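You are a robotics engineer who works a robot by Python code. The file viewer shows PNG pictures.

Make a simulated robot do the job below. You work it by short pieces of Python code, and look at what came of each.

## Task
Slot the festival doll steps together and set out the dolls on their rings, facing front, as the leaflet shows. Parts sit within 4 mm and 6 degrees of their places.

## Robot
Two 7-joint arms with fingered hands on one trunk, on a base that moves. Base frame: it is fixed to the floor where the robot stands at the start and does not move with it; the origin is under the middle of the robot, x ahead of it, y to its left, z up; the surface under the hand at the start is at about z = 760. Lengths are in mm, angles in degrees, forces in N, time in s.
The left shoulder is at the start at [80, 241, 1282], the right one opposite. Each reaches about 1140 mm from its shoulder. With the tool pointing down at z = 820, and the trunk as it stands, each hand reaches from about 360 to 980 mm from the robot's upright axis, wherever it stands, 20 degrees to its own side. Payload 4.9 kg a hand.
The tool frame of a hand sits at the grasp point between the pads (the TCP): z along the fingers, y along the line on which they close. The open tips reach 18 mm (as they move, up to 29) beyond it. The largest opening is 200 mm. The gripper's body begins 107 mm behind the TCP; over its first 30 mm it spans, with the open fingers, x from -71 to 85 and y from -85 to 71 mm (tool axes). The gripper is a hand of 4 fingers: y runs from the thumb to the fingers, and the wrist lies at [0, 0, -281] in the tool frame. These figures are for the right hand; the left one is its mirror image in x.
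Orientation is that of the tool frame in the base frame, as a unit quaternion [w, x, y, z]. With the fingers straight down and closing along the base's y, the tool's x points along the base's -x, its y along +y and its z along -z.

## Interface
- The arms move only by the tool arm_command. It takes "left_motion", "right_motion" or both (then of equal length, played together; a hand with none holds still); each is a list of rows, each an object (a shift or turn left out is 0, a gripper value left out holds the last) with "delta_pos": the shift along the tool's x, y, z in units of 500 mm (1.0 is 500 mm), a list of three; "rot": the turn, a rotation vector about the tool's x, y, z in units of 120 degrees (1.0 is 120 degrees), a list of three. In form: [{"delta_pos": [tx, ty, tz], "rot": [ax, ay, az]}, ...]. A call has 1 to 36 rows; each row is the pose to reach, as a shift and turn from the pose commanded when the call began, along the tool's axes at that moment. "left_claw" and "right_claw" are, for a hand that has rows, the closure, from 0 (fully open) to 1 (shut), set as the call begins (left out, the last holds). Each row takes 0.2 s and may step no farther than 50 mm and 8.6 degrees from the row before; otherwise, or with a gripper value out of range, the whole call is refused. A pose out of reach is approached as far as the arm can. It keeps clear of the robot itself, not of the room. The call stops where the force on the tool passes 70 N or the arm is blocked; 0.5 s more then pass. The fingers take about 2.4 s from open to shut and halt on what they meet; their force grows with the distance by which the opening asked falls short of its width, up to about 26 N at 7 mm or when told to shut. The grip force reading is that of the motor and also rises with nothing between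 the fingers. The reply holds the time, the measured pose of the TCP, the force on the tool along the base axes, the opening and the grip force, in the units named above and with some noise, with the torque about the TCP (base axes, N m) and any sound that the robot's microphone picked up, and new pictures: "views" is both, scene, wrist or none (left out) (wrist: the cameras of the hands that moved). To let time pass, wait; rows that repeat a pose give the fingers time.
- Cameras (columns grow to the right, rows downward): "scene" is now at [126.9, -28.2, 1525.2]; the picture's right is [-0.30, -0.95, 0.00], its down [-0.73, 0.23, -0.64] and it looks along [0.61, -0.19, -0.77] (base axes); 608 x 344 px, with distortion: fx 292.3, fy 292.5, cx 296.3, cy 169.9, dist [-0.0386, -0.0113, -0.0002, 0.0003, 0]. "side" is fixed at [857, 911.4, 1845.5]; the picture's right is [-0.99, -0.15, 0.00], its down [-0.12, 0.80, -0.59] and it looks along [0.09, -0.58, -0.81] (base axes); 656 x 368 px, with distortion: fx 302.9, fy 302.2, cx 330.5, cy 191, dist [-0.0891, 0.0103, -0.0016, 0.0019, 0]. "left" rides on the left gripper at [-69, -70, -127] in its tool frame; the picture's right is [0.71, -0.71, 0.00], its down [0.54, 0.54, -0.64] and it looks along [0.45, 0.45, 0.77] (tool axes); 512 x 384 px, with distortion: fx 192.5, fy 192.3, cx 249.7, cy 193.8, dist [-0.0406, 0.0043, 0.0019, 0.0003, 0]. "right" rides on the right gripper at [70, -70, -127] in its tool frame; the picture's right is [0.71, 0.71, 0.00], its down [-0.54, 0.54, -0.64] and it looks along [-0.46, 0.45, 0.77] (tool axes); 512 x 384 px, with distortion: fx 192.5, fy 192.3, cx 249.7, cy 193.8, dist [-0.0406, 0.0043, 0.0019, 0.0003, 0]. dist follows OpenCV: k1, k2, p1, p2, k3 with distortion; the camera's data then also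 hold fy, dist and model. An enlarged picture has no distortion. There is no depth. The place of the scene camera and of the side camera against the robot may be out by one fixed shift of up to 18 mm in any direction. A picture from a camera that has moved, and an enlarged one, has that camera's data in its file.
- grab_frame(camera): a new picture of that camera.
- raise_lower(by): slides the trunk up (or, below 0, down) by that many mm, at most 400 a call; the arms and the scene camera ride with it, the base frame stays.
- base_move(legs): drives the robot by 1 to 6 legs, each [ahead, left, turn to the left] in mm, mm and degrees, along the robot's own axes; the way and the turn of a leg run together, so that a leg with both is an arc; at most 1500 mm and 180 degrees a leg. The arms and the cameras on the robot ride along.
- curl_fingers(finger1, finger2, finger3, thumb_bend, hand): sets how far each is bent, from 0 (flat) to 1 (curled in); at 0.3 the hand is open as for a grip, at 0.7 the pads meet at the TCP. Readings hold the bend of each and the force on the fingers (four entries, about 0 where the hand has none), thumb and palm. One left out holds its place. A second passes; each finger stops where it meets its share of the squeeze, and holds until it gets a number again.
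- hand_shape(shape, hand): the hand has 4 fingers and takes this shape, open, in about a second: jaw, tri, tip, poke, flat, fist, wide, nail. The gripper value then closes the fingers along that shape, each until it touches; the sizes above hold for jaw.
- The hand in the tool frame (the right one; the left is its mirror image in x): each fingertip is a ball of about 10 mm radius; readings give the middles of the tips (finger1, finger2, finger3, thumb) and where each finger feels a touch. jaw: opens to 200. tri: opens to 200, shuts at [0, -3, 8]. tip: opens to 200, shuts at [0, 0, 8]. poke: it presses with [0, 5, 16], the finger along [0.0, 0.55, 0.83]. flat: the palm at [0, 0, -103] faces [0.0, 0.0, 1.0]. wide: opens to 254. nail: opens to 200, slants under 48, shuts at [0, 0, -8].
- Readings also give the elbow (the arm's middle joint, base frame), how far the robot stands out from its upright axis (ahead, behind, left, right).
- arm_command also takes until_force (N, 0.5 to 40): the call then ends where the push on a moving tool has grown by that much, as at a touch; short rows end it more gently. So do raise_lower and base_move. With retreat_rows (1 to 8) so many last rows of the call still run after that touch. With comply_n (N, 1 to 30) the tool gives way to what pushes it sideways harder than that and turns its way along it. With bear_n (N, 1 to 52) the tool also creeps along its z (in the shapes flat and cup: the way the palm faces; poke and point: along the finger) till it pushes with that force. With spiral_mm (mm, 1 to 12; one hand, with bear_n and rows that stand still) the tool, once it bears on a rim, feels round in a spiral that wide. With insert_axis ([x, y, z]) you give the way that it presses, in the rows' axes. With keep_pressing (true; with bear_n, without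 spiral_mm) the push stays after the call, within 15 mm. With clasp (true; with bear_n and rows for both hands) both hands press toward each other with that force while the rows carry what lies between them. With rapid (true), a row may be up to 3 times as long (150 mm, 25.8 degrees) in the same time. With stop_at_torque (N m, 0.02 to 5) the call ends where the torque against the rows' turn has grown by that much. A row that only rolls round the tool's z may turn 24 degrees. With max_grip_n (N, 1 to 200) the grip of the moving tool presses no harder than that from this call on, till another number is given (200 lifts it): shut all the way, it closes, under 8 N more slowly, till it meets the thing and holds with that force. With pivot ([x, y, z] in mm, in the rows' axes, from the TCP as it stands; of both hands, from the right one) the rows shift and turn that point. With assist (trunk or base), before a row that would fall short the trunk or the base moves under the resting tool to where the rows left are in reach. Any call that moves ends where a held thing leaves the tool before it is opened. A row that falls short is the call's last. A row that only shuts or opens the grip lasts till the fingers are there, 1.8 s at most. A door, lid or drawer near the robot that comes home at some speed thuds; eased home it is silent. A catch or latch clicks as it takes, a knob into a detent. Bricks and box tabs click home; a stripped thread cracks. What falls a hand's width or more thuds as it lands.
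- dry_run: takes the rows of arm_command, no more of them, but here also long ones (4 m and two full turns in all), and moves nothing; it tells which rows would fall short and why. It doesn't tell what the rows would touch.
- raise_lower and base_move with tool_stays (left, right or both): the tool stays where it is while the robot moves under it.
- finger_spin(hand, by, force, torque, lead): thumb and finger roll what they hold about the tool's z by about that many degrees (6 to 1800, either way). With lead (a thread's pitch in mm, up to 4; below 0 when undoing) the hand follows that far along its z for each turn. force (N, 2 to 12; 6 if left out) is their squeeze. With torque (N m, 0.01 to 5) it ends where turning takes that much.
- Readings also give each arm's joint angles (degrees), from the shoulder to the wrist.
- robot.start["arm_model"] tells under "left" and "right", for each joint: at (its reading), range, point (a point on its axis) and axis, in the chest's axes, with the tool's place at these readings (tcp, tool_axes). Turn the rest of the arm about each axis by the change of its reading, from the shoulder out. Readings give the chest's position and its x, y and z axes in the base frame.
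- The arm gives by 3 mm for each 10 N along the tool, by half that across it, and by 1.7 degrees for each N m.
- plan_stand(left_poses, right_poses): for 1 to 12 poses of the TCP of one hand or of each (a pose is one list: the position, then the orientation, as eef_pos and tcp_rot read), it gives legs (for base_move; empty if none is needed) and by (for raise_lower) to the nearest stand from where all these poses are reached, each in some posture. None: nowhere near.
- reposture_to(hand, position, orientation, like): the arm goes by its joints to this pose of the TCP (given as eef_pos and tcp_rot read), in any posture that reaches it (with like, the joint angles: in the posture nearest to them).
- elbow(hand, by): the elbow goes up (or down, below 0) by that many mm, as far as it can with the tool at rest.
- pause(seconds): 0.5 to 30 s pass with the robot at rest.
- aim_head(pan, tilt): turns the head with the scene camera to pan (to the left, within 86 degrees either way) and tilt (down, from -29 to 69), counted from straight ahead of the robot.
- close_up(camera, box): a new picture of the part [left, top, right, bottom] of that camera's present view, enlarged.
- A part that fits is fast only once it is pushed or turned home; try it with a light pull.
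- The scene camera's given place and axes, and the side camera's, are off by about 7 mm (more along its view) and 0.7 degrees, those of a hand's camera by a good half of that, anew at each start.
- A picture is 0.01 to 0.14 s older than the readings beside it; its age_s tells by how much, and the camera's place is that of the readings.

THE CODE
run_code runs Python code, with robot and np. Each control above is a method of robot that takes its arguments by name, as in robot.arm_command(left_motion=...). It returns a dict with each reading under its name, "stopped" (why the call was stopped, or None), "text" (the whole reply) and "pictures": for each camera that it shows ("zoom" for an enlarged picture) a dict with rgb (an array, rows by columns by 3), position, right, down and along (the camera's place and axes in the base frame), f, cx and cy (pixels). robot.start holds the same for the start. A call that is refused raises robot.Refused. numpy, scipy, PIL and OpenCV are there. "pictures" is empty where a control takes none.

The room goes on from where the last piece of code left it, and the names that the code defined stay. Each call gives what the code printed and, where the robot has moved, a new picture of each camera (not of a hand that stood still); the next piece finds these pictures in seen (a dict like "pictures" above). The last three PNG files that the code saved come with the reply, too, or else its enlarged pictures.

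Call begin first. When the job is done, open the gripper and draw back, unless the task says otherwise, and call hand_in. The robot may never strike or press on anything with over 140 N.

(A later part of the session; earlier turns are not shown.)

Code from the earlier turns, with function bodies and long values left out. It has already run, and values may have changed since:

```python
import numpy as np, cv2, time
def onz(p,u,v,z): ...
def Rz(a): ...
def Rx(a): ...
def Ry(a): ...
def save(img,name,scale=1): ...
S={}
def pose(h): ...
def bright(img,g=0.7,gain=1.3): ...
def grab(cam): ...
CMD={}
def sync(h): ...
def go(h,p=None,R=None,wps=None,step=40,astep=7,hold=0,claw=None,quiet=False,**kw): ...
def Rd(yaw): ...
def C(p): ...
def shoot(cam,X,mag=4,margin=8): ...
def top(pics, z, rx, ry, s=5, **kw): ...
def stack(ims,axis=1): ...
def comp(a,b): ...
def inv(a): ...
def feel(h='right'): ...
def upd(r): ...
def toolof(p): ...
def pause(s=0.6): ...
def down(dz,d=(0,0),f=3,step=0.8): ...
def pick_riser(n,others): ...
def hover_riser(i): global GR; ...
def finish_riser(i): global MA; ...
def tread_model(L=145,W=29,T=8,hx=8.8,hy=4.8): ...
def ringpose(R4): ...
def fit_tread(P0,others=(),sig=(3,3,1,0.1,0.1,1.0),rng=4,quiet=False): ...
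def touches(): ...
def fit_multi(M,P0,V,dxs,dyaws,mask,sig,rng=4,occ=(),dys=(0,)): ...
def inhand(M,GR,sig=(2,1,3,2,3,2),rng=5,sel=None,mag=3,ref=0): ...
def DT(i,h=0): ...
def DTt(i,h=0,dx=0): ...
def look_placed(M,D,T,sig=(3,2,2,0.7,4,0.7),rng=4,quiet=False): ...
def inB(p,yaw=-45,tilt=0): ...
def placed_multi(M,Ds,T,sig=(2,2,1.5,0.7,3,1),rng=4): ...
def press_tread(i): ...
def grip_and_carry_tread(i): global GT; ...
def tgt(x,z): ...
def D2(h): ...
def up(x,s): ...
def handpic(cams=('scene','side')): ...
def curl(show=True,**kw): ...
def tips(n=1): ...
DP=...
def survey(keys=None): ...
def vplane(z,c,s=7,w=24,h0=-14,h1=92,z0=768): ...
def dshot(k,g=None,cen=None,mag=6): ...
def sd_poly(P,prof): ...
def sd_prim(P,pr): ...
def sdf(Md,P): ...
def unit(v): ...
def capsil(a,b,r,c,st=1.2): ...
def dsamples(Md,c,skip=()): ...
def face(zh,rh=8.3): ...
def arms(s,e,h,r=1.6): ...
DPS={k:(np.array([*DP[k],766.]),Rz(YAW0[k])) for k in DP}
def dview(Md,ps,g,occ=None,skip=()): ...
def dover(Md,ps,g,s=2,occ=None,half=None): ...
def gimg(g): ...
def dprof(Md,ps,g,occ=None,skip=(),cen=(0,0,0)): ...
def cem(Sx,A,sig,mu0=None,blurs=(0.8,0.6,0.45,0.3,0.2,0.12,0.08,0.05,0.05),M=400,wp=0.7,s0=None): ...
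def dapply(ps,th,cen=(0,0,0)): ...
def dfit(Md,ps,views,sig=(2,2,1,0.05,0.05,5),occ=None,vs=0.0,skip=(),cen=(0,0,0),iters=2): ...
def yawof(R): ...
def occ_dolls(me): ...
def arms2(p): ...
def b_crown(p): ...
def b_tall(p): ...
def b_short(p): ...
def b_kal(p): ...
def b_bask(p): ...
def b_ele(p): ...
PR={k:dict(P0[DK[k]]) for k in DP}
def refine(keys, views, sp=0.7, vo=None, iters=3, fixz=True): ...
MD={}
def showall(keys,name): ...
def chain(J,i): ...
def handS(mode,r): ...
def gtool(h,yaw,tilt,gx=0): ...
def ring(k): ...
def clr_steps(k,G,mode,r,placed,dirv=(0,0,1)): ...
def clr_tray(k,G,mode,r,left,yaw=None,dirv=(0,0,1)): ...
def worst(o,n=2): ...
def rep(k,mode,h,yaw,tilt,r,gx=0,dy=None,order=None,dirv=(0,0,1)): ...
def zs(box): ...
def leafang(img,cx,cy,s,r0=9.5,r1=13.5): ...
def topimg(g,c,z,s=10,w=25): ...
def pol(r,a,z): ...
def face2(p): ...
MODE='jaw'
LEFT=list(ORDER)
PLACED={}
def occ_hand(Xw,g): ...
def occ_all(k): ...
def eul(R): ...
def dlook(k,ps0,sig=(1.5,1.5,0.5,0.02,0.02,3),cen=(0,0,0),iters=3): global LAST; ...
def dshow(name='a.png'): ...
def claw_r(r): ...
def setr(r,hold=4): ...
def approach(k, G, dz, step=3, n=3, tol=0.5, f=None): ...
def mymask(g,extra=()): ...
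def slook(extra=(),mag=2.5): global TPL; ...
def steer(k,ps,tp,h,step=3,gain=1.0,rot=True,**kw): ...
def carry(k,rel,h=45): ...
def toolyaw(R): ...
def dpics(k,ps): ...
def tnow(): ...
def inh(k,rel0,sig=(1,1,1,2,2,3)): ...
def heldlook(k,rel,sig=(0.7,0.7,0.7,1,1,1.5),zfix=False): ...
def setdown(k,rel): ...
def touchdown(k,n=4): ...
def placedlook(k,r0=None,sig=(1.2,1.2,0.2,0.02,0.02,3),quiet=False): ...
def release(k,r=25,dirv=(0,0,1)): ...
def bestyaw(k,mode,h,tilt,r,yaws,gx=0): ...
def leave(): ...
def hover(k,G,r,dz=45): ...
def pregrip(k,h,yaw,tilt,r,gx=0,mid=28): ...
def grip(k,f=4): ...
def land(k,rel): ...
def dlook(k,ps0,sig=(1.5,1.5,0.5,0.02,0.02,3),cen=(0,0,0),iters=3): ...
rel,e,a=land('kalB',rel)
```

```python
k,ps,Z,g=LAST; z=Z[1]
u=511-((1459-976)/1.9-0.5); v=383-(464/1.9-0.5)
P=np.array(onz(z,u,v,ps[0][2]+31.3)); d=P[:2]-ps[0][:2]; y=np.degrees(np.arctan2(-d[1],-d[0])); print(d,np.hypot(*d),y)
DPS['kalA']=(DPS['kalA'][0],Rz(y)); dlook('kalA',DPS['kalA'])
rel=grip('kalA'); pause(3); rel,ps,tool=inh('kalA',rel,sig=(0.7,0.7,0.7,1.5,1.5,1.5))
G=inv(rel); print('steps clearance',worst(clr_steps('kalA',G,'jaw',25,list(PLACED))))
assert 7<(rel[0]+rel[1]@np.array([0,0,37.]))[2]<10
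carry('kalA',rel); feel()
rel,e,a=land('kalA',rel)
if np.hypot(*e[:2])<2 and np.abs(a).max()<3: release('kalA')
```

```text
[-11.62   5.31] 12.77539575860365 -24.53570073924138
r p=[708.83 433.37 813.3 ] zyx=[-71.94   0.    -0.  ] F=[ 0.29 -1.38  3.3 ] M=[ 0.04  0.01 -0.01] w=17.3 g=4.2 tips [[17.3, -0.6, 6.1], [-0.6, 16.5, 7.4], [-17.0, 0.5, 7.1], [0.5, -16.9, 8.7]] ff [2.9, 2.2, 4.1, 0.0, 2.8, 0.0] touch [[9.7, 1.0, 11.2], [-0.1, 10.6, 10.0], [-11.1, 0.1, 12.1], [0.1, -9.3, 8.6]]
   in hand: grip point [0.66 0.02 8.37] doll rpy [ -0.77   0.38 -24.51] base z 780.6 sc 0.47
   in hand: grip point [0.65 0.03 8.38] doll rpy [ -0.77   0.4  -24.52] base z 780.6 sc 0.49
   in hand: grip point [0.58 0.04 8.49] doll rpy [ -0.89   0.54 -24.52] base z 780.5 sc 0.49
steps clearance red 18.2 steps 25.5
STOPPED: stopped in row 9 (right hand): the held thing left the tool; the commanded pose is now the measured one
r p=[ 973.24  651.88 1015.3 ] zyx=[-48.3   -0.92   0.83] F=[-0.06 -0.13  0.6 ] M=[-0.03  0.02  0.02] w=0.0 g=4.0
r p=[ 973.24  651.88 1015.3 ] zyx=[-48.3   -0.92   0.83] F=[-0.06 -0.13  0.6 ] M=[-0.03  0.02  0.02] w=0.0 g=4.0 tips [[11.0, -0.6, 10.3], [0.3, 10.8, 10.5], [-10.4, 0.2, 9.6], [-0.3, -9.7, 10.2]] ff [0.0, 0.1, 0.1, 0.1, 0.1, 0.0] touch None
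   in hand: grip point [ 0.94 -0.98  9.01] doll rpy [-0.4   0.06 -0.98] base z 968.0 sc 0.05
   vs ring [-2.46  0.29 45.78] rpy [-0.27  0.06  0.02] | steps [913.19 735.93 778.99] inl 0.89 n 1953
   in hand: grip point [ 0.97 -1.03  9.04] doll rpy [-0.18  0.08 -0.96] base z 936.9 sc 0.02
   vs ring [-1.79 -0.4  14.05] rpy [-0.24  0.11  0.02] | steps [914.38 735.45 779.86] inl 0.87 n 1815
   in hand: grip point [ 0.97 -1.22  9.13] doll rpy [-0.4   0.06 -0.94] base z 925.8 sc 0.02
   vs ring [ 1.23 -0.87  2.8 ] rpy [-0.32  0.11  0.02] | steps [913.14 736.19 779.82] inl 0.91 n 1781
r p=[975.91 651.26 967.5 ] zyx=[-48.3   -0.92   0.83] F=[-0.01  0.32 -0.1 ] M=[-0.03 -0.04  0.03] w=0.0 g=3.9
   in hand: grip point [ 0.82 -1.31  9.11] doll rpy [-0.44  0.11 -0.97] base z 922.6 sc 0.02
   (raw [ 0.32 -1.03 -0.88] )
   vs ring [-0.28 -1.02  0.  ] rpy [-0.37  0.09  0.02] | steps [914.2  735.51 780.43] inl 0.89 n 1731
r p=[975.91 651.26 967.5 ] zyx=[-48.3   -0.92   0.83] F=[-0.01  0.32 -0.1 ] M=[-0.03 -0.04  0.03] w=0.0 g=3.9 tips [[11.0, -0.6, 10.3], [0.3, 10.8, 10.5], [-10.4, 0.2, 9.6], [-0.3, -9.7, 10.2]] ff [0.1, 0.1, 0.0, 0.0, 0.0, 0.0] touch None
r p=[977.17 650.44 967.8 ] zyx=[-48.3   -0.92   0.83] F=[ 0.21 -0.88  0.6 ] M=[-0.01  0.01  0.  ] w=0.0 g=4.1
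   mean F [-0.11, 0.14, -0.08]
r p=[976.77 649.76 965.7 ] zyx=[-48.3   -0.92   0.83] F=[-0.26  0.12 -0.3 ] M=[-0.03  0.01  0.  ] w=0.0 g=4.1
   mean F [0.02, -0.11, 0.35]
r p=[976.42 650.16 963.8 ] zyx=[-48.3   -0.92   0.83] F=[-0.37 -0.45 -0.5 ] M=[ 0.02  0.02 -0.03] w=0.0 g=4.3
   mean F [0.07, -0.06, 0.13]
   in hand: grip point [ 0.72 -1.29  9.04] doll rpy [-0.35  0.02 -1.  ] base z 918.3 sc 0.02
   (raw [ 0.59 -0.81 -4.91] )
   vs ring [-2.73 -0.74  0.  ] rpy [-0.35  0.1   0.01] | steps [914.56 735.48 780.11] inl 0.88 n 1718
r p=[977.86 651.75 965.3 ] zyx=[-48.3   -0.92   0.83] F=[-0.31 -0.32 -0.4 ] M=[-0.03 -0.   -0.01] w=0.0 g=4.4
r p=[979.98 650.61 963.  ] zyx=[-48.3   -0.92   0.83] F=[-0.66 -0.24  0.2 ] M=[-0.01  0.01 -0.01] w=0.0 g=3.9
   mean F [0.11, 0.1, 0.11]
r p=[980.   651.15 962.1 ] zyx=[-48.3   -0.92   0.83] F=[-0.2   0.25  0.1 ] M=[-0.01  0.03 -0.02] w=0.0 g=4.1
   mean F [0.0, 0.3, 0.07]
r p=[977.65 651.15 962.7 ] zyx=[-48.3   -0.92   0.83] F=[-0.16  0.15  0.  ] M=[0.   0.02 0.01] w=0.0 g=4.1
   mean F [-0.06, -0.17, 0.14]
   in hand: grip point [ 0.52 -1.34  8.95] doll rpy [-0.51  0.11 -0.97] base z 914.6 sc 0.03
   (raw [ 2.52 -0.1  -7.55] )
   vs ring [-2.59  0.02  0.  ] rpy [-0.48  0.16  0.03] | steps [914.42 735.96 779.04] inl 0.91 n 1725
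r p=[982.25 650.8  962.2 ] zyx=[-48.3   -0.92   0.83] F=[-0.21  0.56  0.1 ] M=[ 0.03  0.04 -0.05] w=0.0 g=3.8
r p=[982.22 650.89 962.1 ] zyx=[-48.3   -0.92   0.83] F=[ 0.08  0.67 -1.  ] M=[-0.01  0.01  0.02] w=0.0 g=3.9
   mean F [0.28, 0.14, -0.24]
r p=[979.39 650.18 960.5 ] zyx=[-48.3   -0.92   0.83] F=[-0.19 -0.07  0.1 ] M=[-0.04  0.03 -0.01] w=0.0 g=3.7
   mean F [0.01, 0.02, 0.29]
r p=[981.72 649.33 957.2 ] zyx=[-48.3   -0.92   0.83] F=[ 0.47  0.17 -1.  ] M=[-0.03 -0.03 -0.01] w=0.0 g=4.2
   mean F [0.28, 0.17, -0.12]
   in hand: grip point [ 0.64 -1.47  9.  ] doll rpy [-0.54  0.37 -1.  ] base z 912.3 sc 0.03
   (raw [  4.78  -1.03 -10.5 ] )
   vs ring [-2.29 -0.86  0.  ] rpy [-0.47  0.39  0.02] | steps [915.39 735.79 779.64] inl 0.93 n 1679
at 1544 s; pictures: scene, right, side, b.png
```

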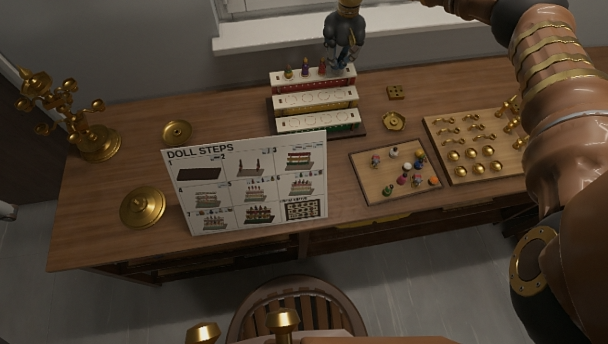

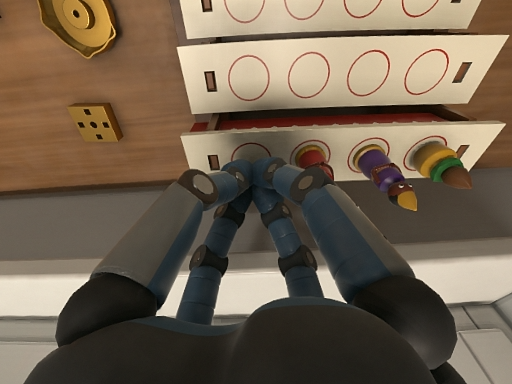

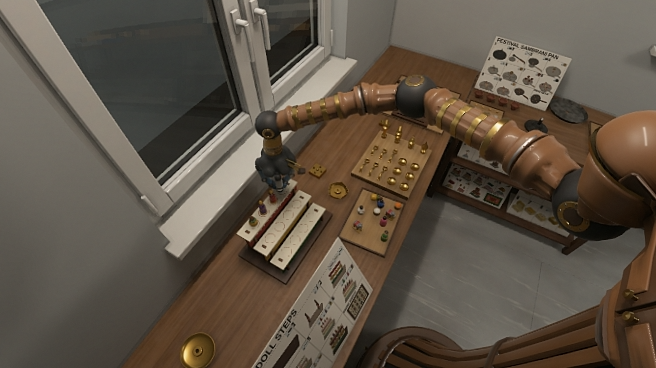

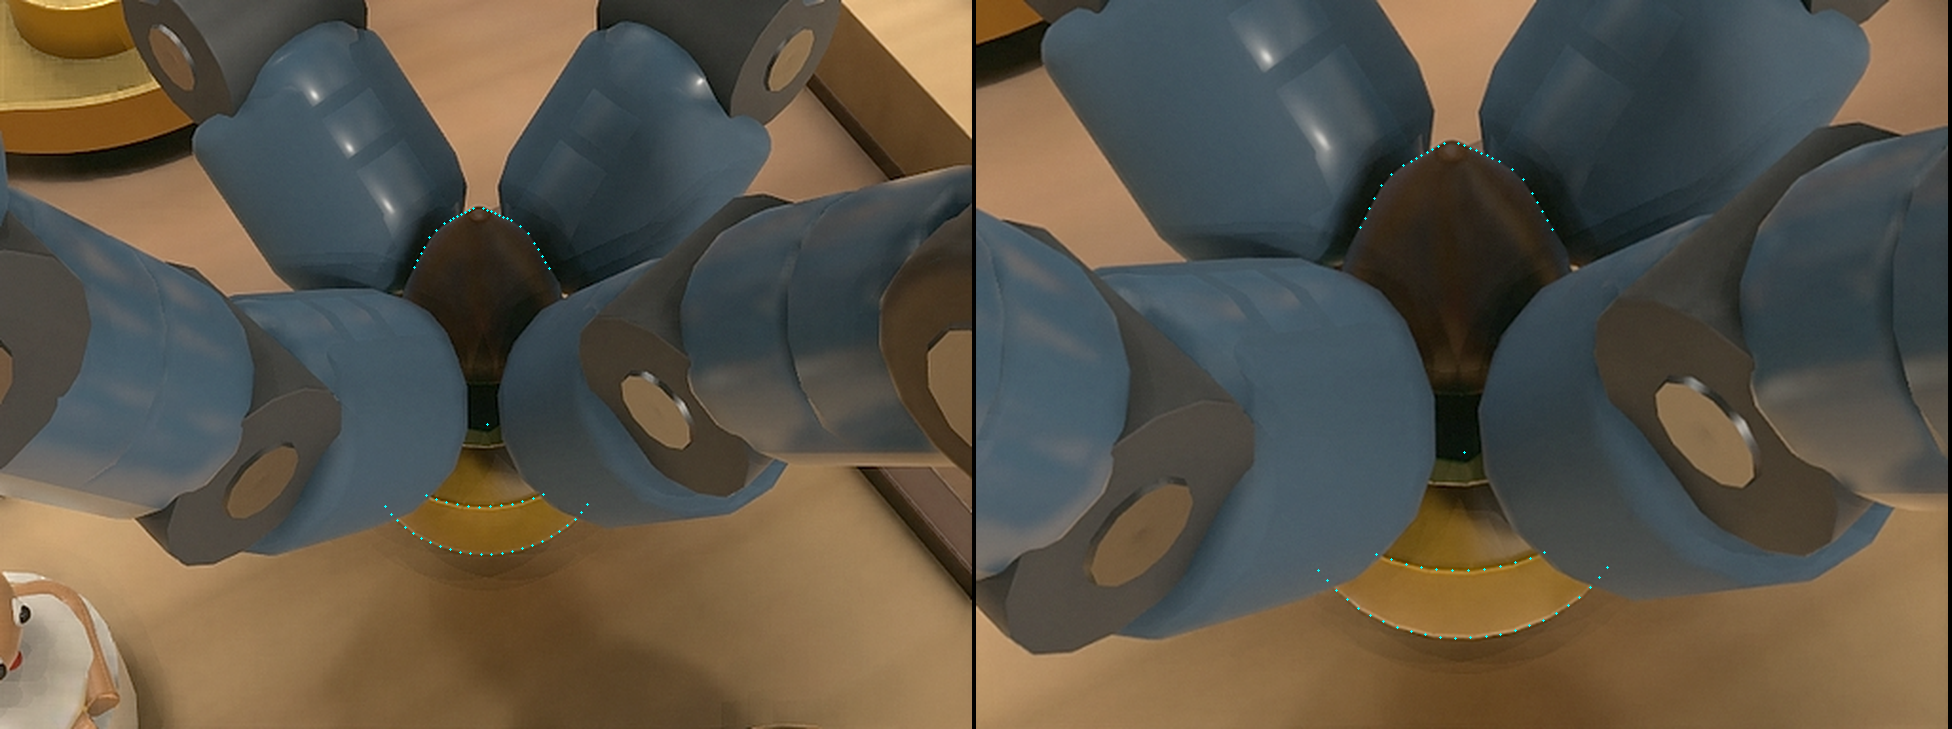

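```python
sync('right'); p,R=pose('right')
go('right',[p[0],p[1],1070],Rd(-45),step=10,quiet=True)
go('right',[900,560,1060],Rd(-45),step=15,hold=3,claw=0.1)
upd(robot.aim_head(pan=-25,tilt=48))
g=grab('right'); save(up(g['rgb'],2.5),'a.png')
gs=grab('side'); z=robot.close_up(camera='side',box=[230,130,430,270])['pictures']['zoom']['rgb']; save(up(bright(z),2.2),'b.png')
```

```text
r p=[ 900.93  562.25 1062.7 ] zyx=[-45.35   0.2    0.16] F=[0.06 0.13 0.3 ] M=[0.01 0.   0.02] w=179.8 g=0.1
at 1552 s; pictures: scene, right, side, a.png, b.png
```

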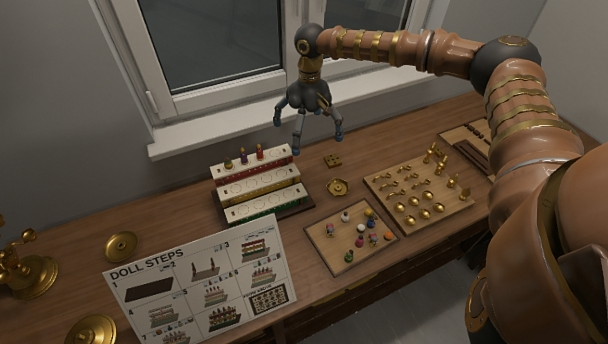

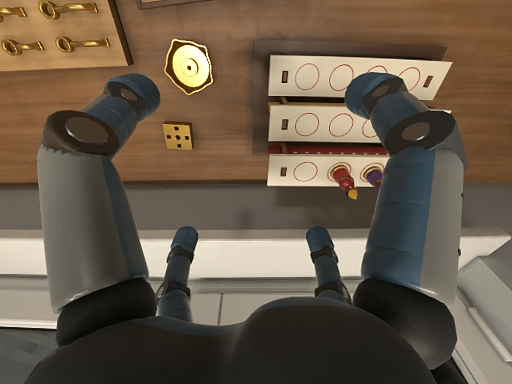

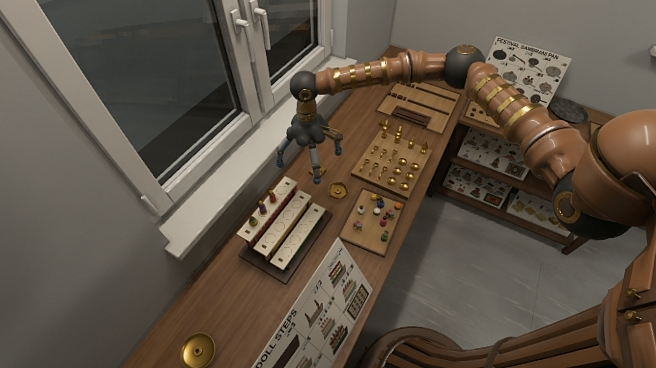

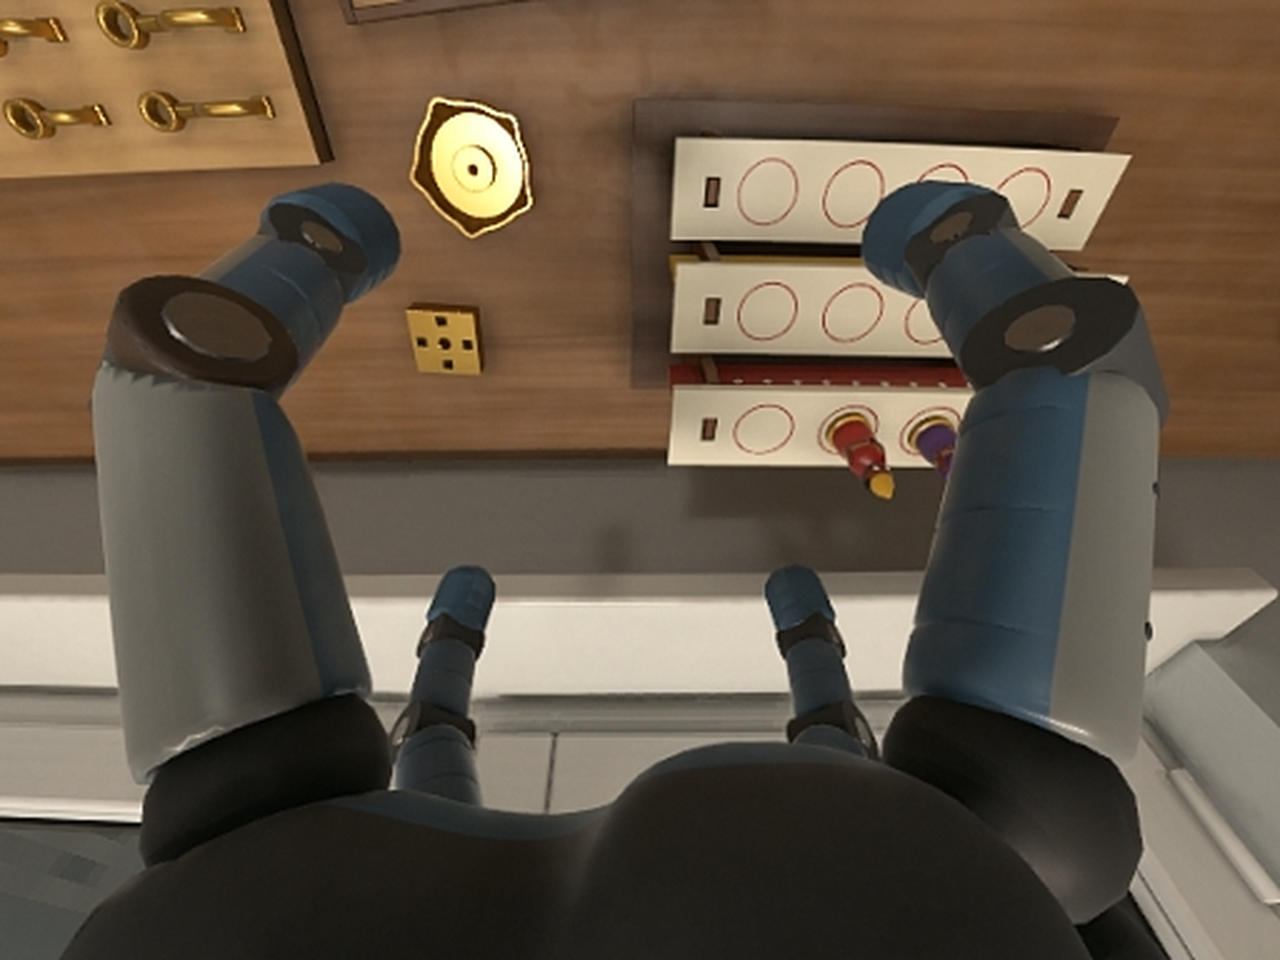

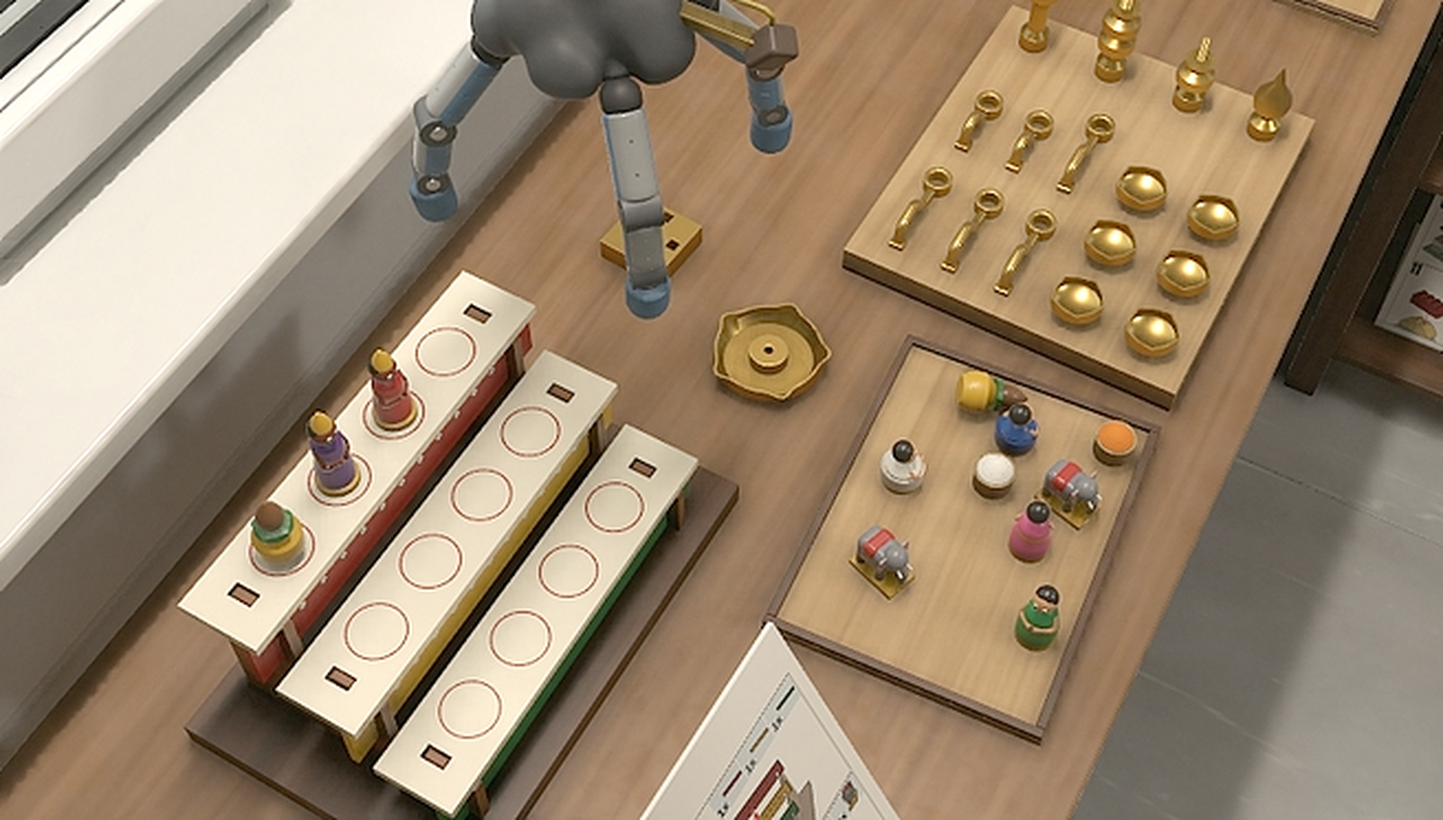

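```python
go('right',wps=[([760,450,1000],Rd(-45)),([740,410,900],Rd(-45))],step=20,hold=3,claw=0.1)
pts=np.array([[x,y,z] for x in (570,620,670,740) for y in (360,410,460,510) for z in (768,800)],float)
Vk=shoot('right',pts,4)
save(top(Vk,779,(600,760),(350,520),s=7),'a.png')
DP['kalA']=(685,408); zk1=dshot('kalA',cen=np.array([685,408,782.]))
go('right',wps=[([740,410,930],Rd(-45)),([690,380,930],Rd(45)),([690,380,900],Rd(45))],step=20,hold=3)
zk2=dshot('kalA',cen=np.array([685,408,782.]))
save(stack([up(bright(z['rgb'])[::-1,::-1].copy(),1.9) for z in(zk1,zk2)]),'b.png')
```

```text
r p=[738.13 411.04 903.1 ] zyx=[-44.84  -0.02   0.11] F=[-1.35 -0.38  0.6 ] M=[-0.02 -0.01  0.03] w=179.8 g=0.1
r p=[690.93 381.95 899.3 ] zyx=[45.29  0.09  0.35] F=[ 0.02  0.54 -0.2 ] M=[-0.01 -0.    0.01] w=179.8 g=0.1
at 1561 s; pictures: scene, right, side, a.png, b.png
```

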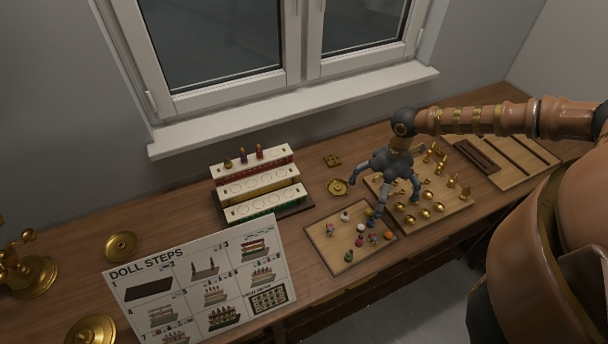

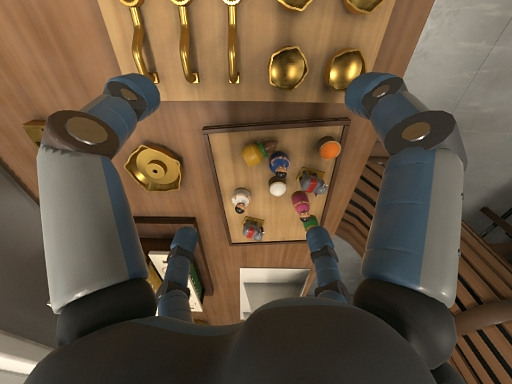

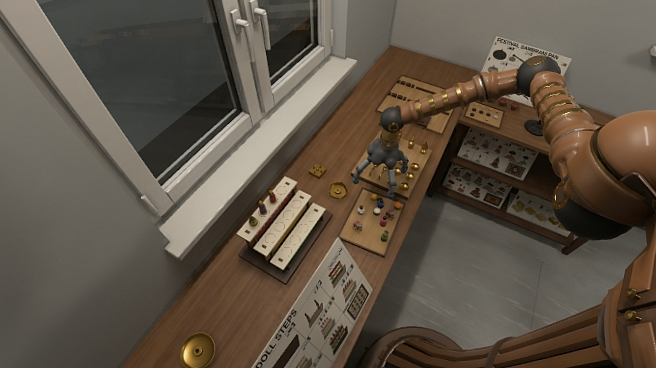

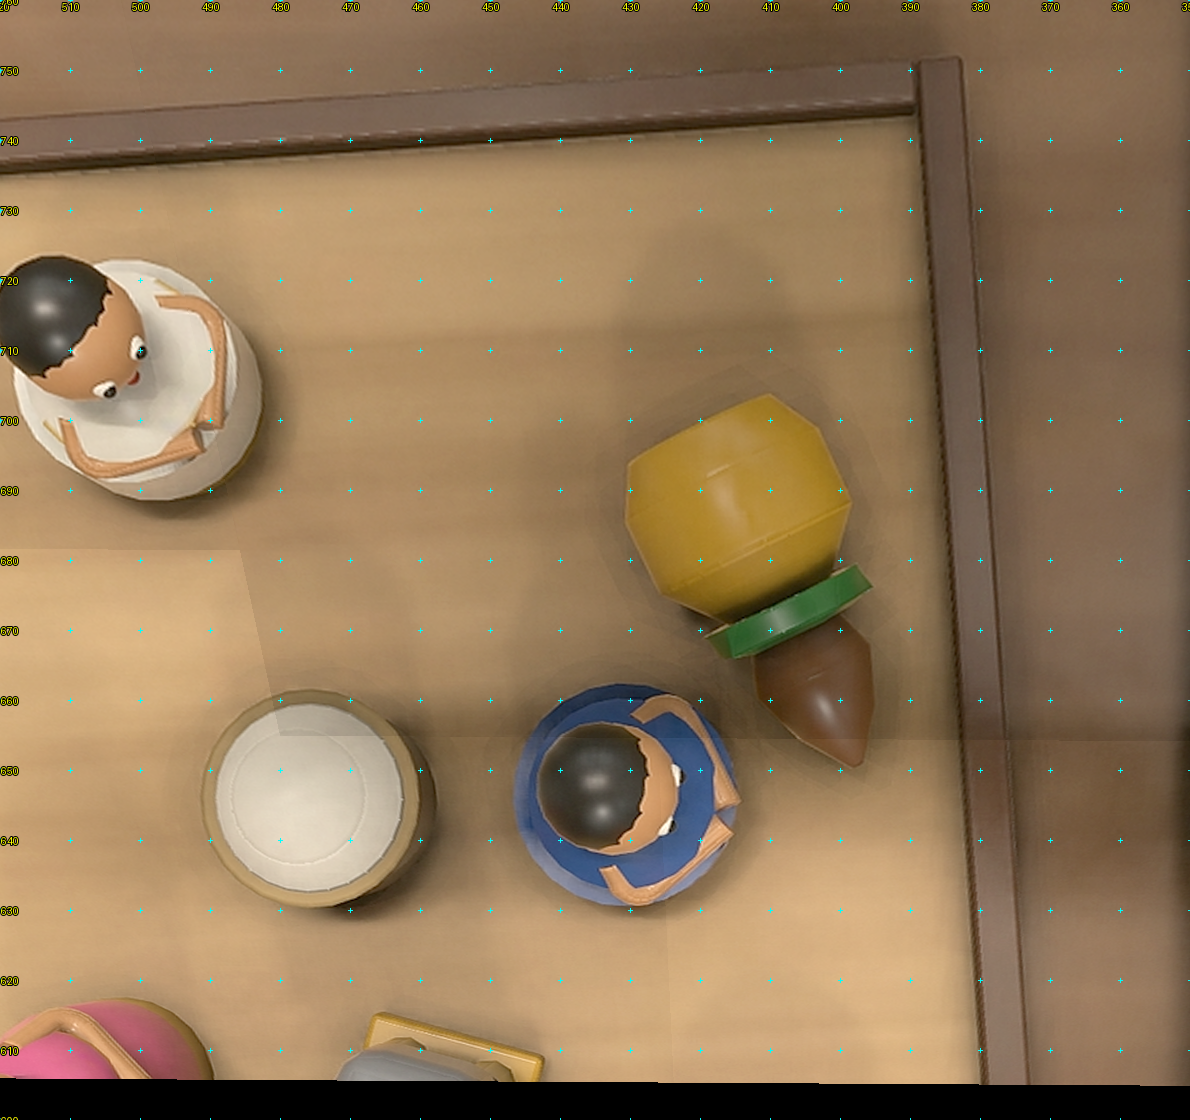

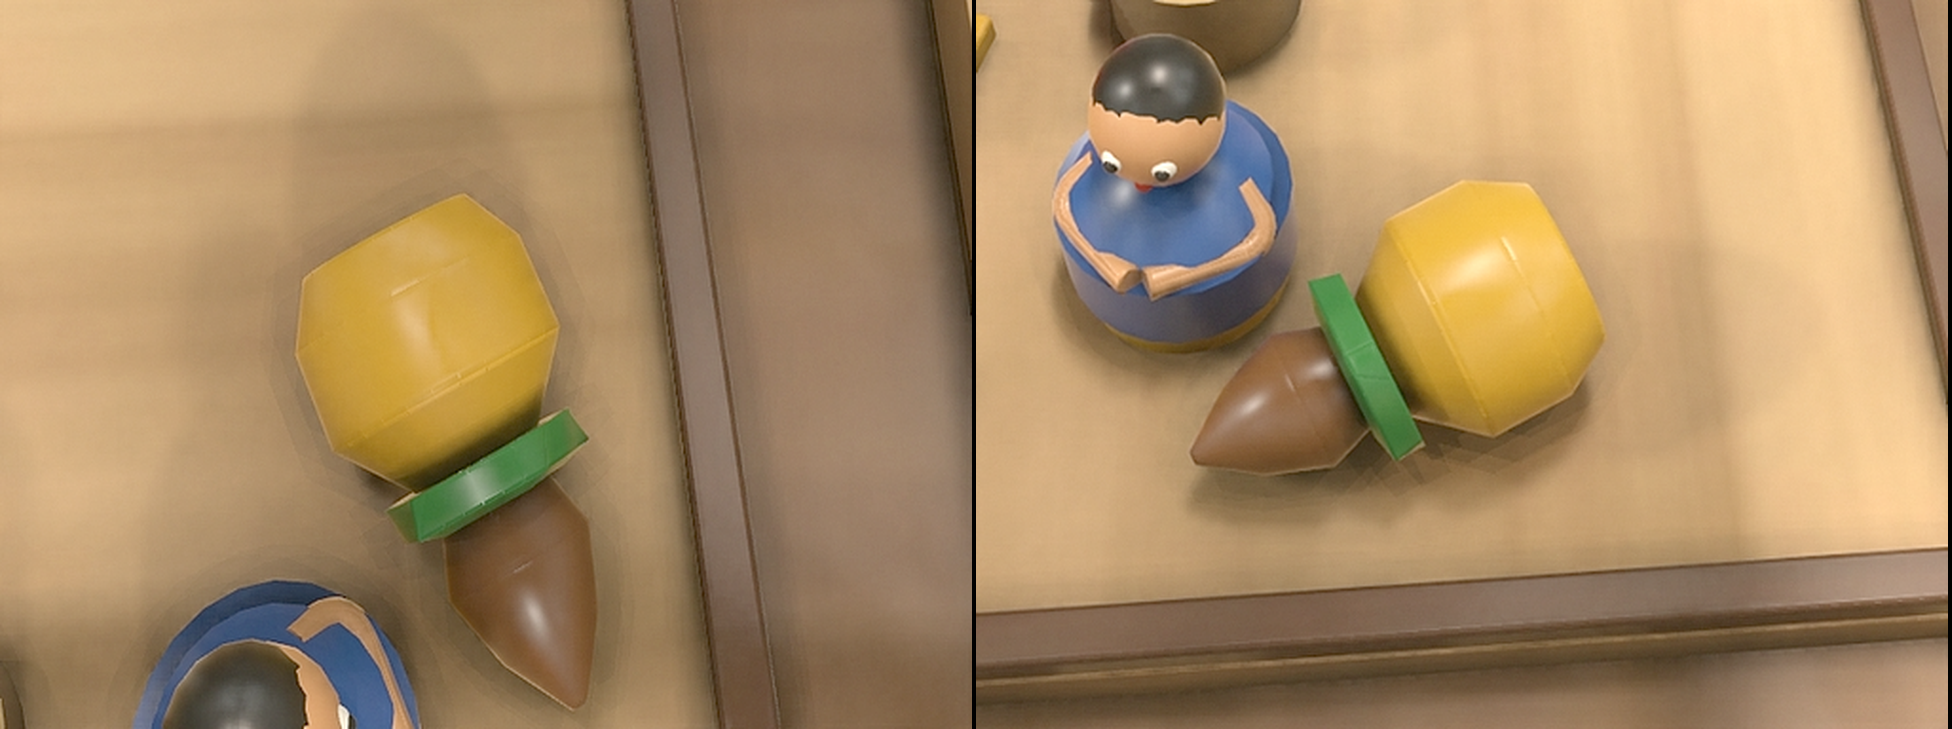

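```python
def lying(base,az,roll=0):
    # z axis of the model along the azimuth az, level
    return (np.array(base,float),Rz(az)@Ry(90)@Rz(roll))
MDk0=b_kal(PR['kalA'])
DPS['kalA']=lying((699.5,420,782),-155.3)
psb,sc,_=dfit(MD['blue'],DPS['blue'],[zk2]+[v for v in Vk[1:]],sig=(1.5,1.5,0.3,0.02,0.02,4),vs=0.0) if False else dfit(MD['blue'],DPS['blue'],[zk2],sig=(1.5,1.5,0.3,0.02,0.02,4))
print('blue',psb[0],yawof(psb[1]),sc)
ps,sc,vo=dfit(MDk0,DPS['kalA'],[zk1,zk2],sig=(1.5,1.5,1,3,3,3),vs=0.5,cen=(0,0,13),iters=3)
print('pot',ps[0],'axis',ps[1][:,2],'belly',ps[0]+13*ps[1][:,2],sc,vo); DPS['kalA']=ps
# rim: inner top edge seen from the two views
def pick(z,x,y,s=1.9): return 511-(x/s-0.5),383-(y/s-0.5)
for zz in(767,769,771,773,775):
    a1=[np.array(onz(zk1,*pick(zk1,x,y),zz)) for x,y in((681,0+10),(772,700))]; a2=[np.array(onz(zk2,*pick(zk2,x-976,y),zz)) for x,y in((990,667),(1930,602))]
    f=lambda a:np.interp(690,sorted([a[0][0],a[1][0]]),[q[1] for q in sorted(a,key=lambda q:q[0])])
    print(zz,'outer top edge Y at X=690: %.1f %.1f'%(f(a1),f(a2)))
save(stack([dover(MDk0,(ps[0]+vo[j],ps[1]),z,1.9) for j,z in enumerate((zk1,zk2))]),'a.png')
go('right',wps=[([690,400,960],Rd(45)),([700,430,1000],Rd(25))],step=20,hold=1)
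def to_pinch():
    global MODE
    upd(robot.hand_shape(shape='poke',hand='right')); pause(2)
    curl(finger2=0.55,thumb_bend=0.55)
    for i in range(12):
        pause(2); T=np.array(S['right_fingertips'])
        if abs(T[1,1]-47.5)<2 and abs(T[1,2]-8)<2 and abs(T[3,1]+47.5)<2 and abs(T[3,2]-8)<2: break
    curl(finger3=1.0); pause(16); MODE='pinch'; feel()
to_pinch()
setr(30); pause(2); feel()
go('right',CMD['right'][0]+[0,0,-5],max_grip_n=8,hold=3); feel(); print(S['right_shape'])
```

```text
blue [647.17 430.69 767.07] 79.58383665286121 0.5290281918103269
pot [697.7  420.13 784.94] axis [-0.89 -0.43 -0.18] belly [686.18 414.58 782.63] 0.3969308030679366 [[-0.44 -0.27  0.05]
 [ 0.44  0.27  0.12]]
767 outer top edge Y at X=690: 376.8 380.0
769 outer top edge Y at X=690: 377.1 379.2
771 outer top edge Y at X=690: 377.4 378.4
773 outer top edge Y at X=690: 377.7 377.7
775 outer top edge Y at X=690: 377.9 376.9
r p=[ 698.57  431.44 1000.5 ] zyx=[25.16  0.04  0.11] F=[ 0.88 -0.96  0.3 ] M=[-0.01 -0.01  0.04] w=179.8 g=0.1
{'finger2': 0.55, 'thumb_bend': 0.55} dt 1.3 bend [0.75, 0.75, 0.75, 0.8] tips [[34.4, -0.3, -38.6], [0.3, 31.8, -35.2], [-34.1, -0.1, -38.7], [0.1, -6.1, 11.5]] ff [0.0, 0.1, 0.0, 0.0, 0.0, 0.1] w 46.1 None
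{'finger3': 1.0} dt 1.3 bend [0.75, 0.55, 0.75, 0.56] tips [[34.4, -0.3, -38.6], [0.2, 47.6, 8.0], [-31.5, 0.3, -34.7], [0.0, -73.8, 17.3]] ff [0.1, 0.0, 0.0, 0.1, 0.0, 0.0] w 84.3 None
r p=[ 698.57  431.44 1000.5 ] zyx=[25.16  0.04  0.11] F=[ 0.32 -0.31  0.2 ] M=[-0.03  0.01  0.  ] w=84.8 g=0.0 tips [[35.2, -0.4, -39.1], [0.2, 47.6, 8.0], [17.2, 0.5, -44.7], [0.0, -73.8, 17.3]] ff [0.1, 0.0, 0.0, 0.0, 0.0, 0.0] touch None
r p=[ 698.57  431.44 1000.5 ] zyx=[25.16  0.04  0.11] F=[-0.21 -0.29  0.5 ] M=[-0.04  0.05  0.  ] w=57.9 g=0.1 tips [[35.1, 0.2, -38.5], [0.0, 30.0, 8.0], [26.9, -0.2, -57.0], [-0.2, -37.0, 13.5]] ff [0.1, 0.0, 0.0, 0.0, 0.1, 0.0] touch None
r p=[700.81 430.24 997.2 ] zyx=[25.16  0.04  0.11] F=[-1.24  0.19 -0.4 ] M=[-0.02  0.02  0.02] w=52.4 g=0.1
r p=[700.81 430.24 997.2 ] zyx=[25.16  0.04  0.11] F=[-1.24  0.19 -0.4 ] M=[-0.02  0.02  0.02] w=52.4 g=0.1 tips [[35.1, 0.2, -38.5], [0.0, 30.0, 8.0], [26.9, -0.2, -57.0], [0.1, -30.6, 10.0]] ff [0.0, 0.1, 0.1, 0.0, 0.0, 0.0] touch None
fingers
at 1615 s; pictures: scene, right, side, a.png
```

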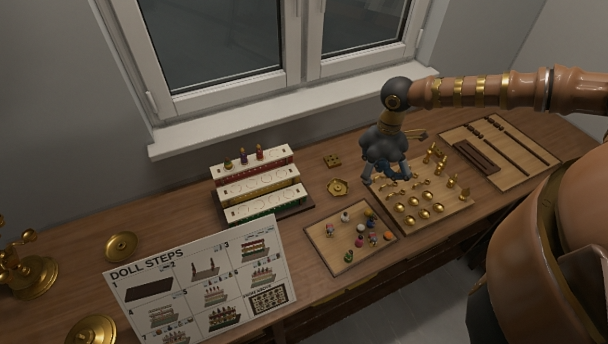

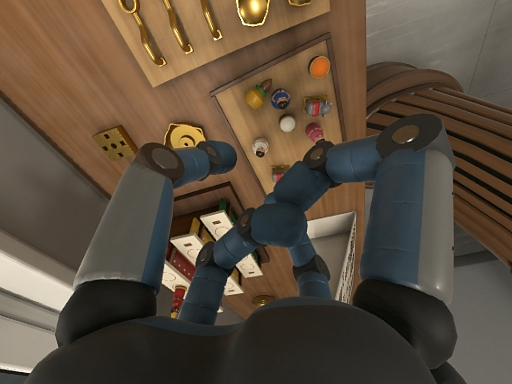

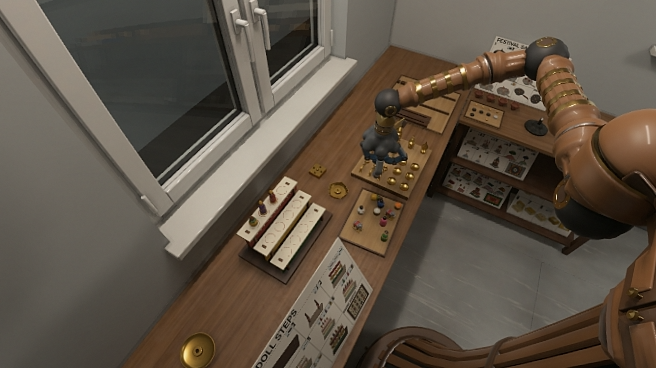

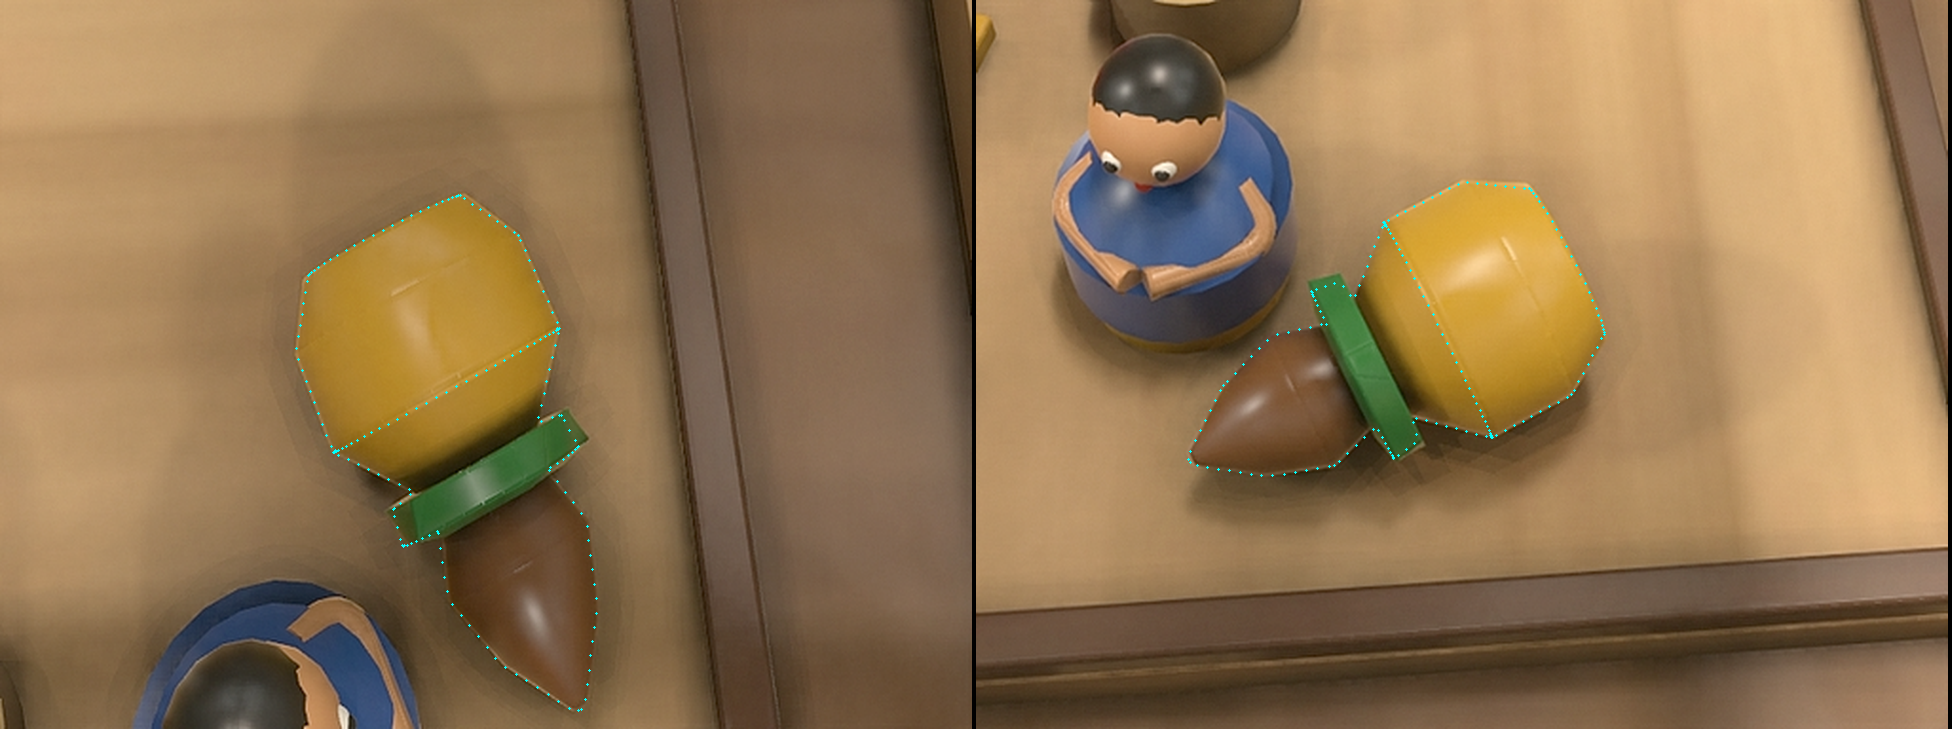

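```python
pause(3); feel()
for r_ in(22,27):
    setr(r_)
    for i in range(3): print(r_,S['right_fingertips'][1],S['right_fingertips'][3]); pause(1)
DPS['blue']=(np.r_[psb[0][:2],767],Rz(yawof(psb[1])))
MD['kalA']=MDk0
def potgrip(ps,alpha=20,roll=4,h=13):
    a=ps[1][:,2]; az=np.degrees(np.arctan2(a[1],a[0]))+180
    R=Rz(az)@Ry(-alpha)@Rx(-roll)@Rd(0); return (ps[0]+h*a-8*R[:,2],R)
T=potgrip(DPS['kalA']); print(T[0],T[1])
P,Rr=handS('pinch',27); P=P@T[1].T+T[0]; print('tips',P[53],P[107])
for q in LEFT:
    if q!='kalA': print(q,'%.1f'%min((sdf(MD[q],(P+[0,0,s]-DPS[q][0])@DPS[q][1])-Rr).min() for s in(0,5,10,20,30)),end=' ')
print('floor',(P[:,2]-Rr).min()-767)
go('right',T[0]+[0,0,110],T[1],step=12,hold=1); go('right',T[0]+[0,0,45],T[1],step=8,hold=3)
def potlook(ps0,sig=(1.5,1.5,0.5,2,2,2)):
    global LAST
    g=C(grab('right')); z=dshot('kalA',g,cen=ps0[0]+ps0[1][:,2]*22); t=toolof(g); z['tool']=t; g['tool']=t
    ps,sc,_=dfit(MD['kalA'],ps0,[z],sig=sig,occ=occ_all('kalA'),cen=(0,0,13),iters=3); LAST=('kalA',ps,[z],g)
    rel=comp(inv(t),ps); print('  pot belly',ps[0]+13*ps[1][:,2],'axis',ps[1][:,2],'| in tool',rel[0]+13*rel[1][:,2],rel[1][:,2],'sc %.2f'%sc); return ps,t,rel
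ps,t,rel=potlook(DPS['kalA']); dshow()
```

```text
r p=[700.81 430.24 997.2 ] zyx=[25.16  0.04  0.11] F=[ 0.77 -0.36  0.6 ] M=[-0.01  0.04  0.  ] w=42.4 g=0.1 tips [[35.1, 0.2, -38.5], [0.0, 30.0, 8.0], [26.9, -0.2, -57.0], [-0.4, -22.3, 0.9]] ff [0.1, 0.0, 0.0, 0.0, 0.0, 0.1] touch None
22 [0.2, 21.9, 9.0] [0.3, -15.7, 2.7]
22 [0.2, 21.9, 9.0] [0.3, -15.7, 2.7]
22 [0.2, 21.9, 9.0] [-0.1, -18.1, 3.4]
27 [0.4, 26.5, 7.9] [0.2, -19.8, 0.6]
27 [0.4, 26.5, 7.9] [0.6, -18.6, 1.6]
27 [0.4, 26.5, 7.9] [0.0, -20.2, 2.3]
[683.47 413.9  790.13] [[-0.85 -0.41  0.34]
 [-0.41  0.91  0.09]
 [-0.34 -0.07 -0.94]]
tips [675.08 439.13 780.86] [697.27 390.03 784.4 ]
eleA 87.2 pink 29.0 eleB 28.1 green 94.1 obask 11.2 blue -0.9 wbask 4.4 white 37.4 floor 2.3632398398106034
r p=[682.97 415.23 902.2 ] zyx=[ 26.11 -19.82   5.6 ] F=[ 0.28 -1.07  0.5 ] M=[ 0.    0.02 -0.04] w=41.4 g=0.0
r p=[682.3  415.62 835.9 ] zyx=[ 26.11 -19.82   5.6 ] F=[1.03 0.38 0.1 ] M=[-0.01  0.02 -0.01] w=42.3 g=0.1
  pot belly [686.42 413.97 782.99] axis [-0.89 -0.43 -0.14] | in tool [14.92  0.28 51.77] [ 0.98 -0.02 -0.21] sc 0.40
at 1635 s; pictures: scene, right, side, a.png
```

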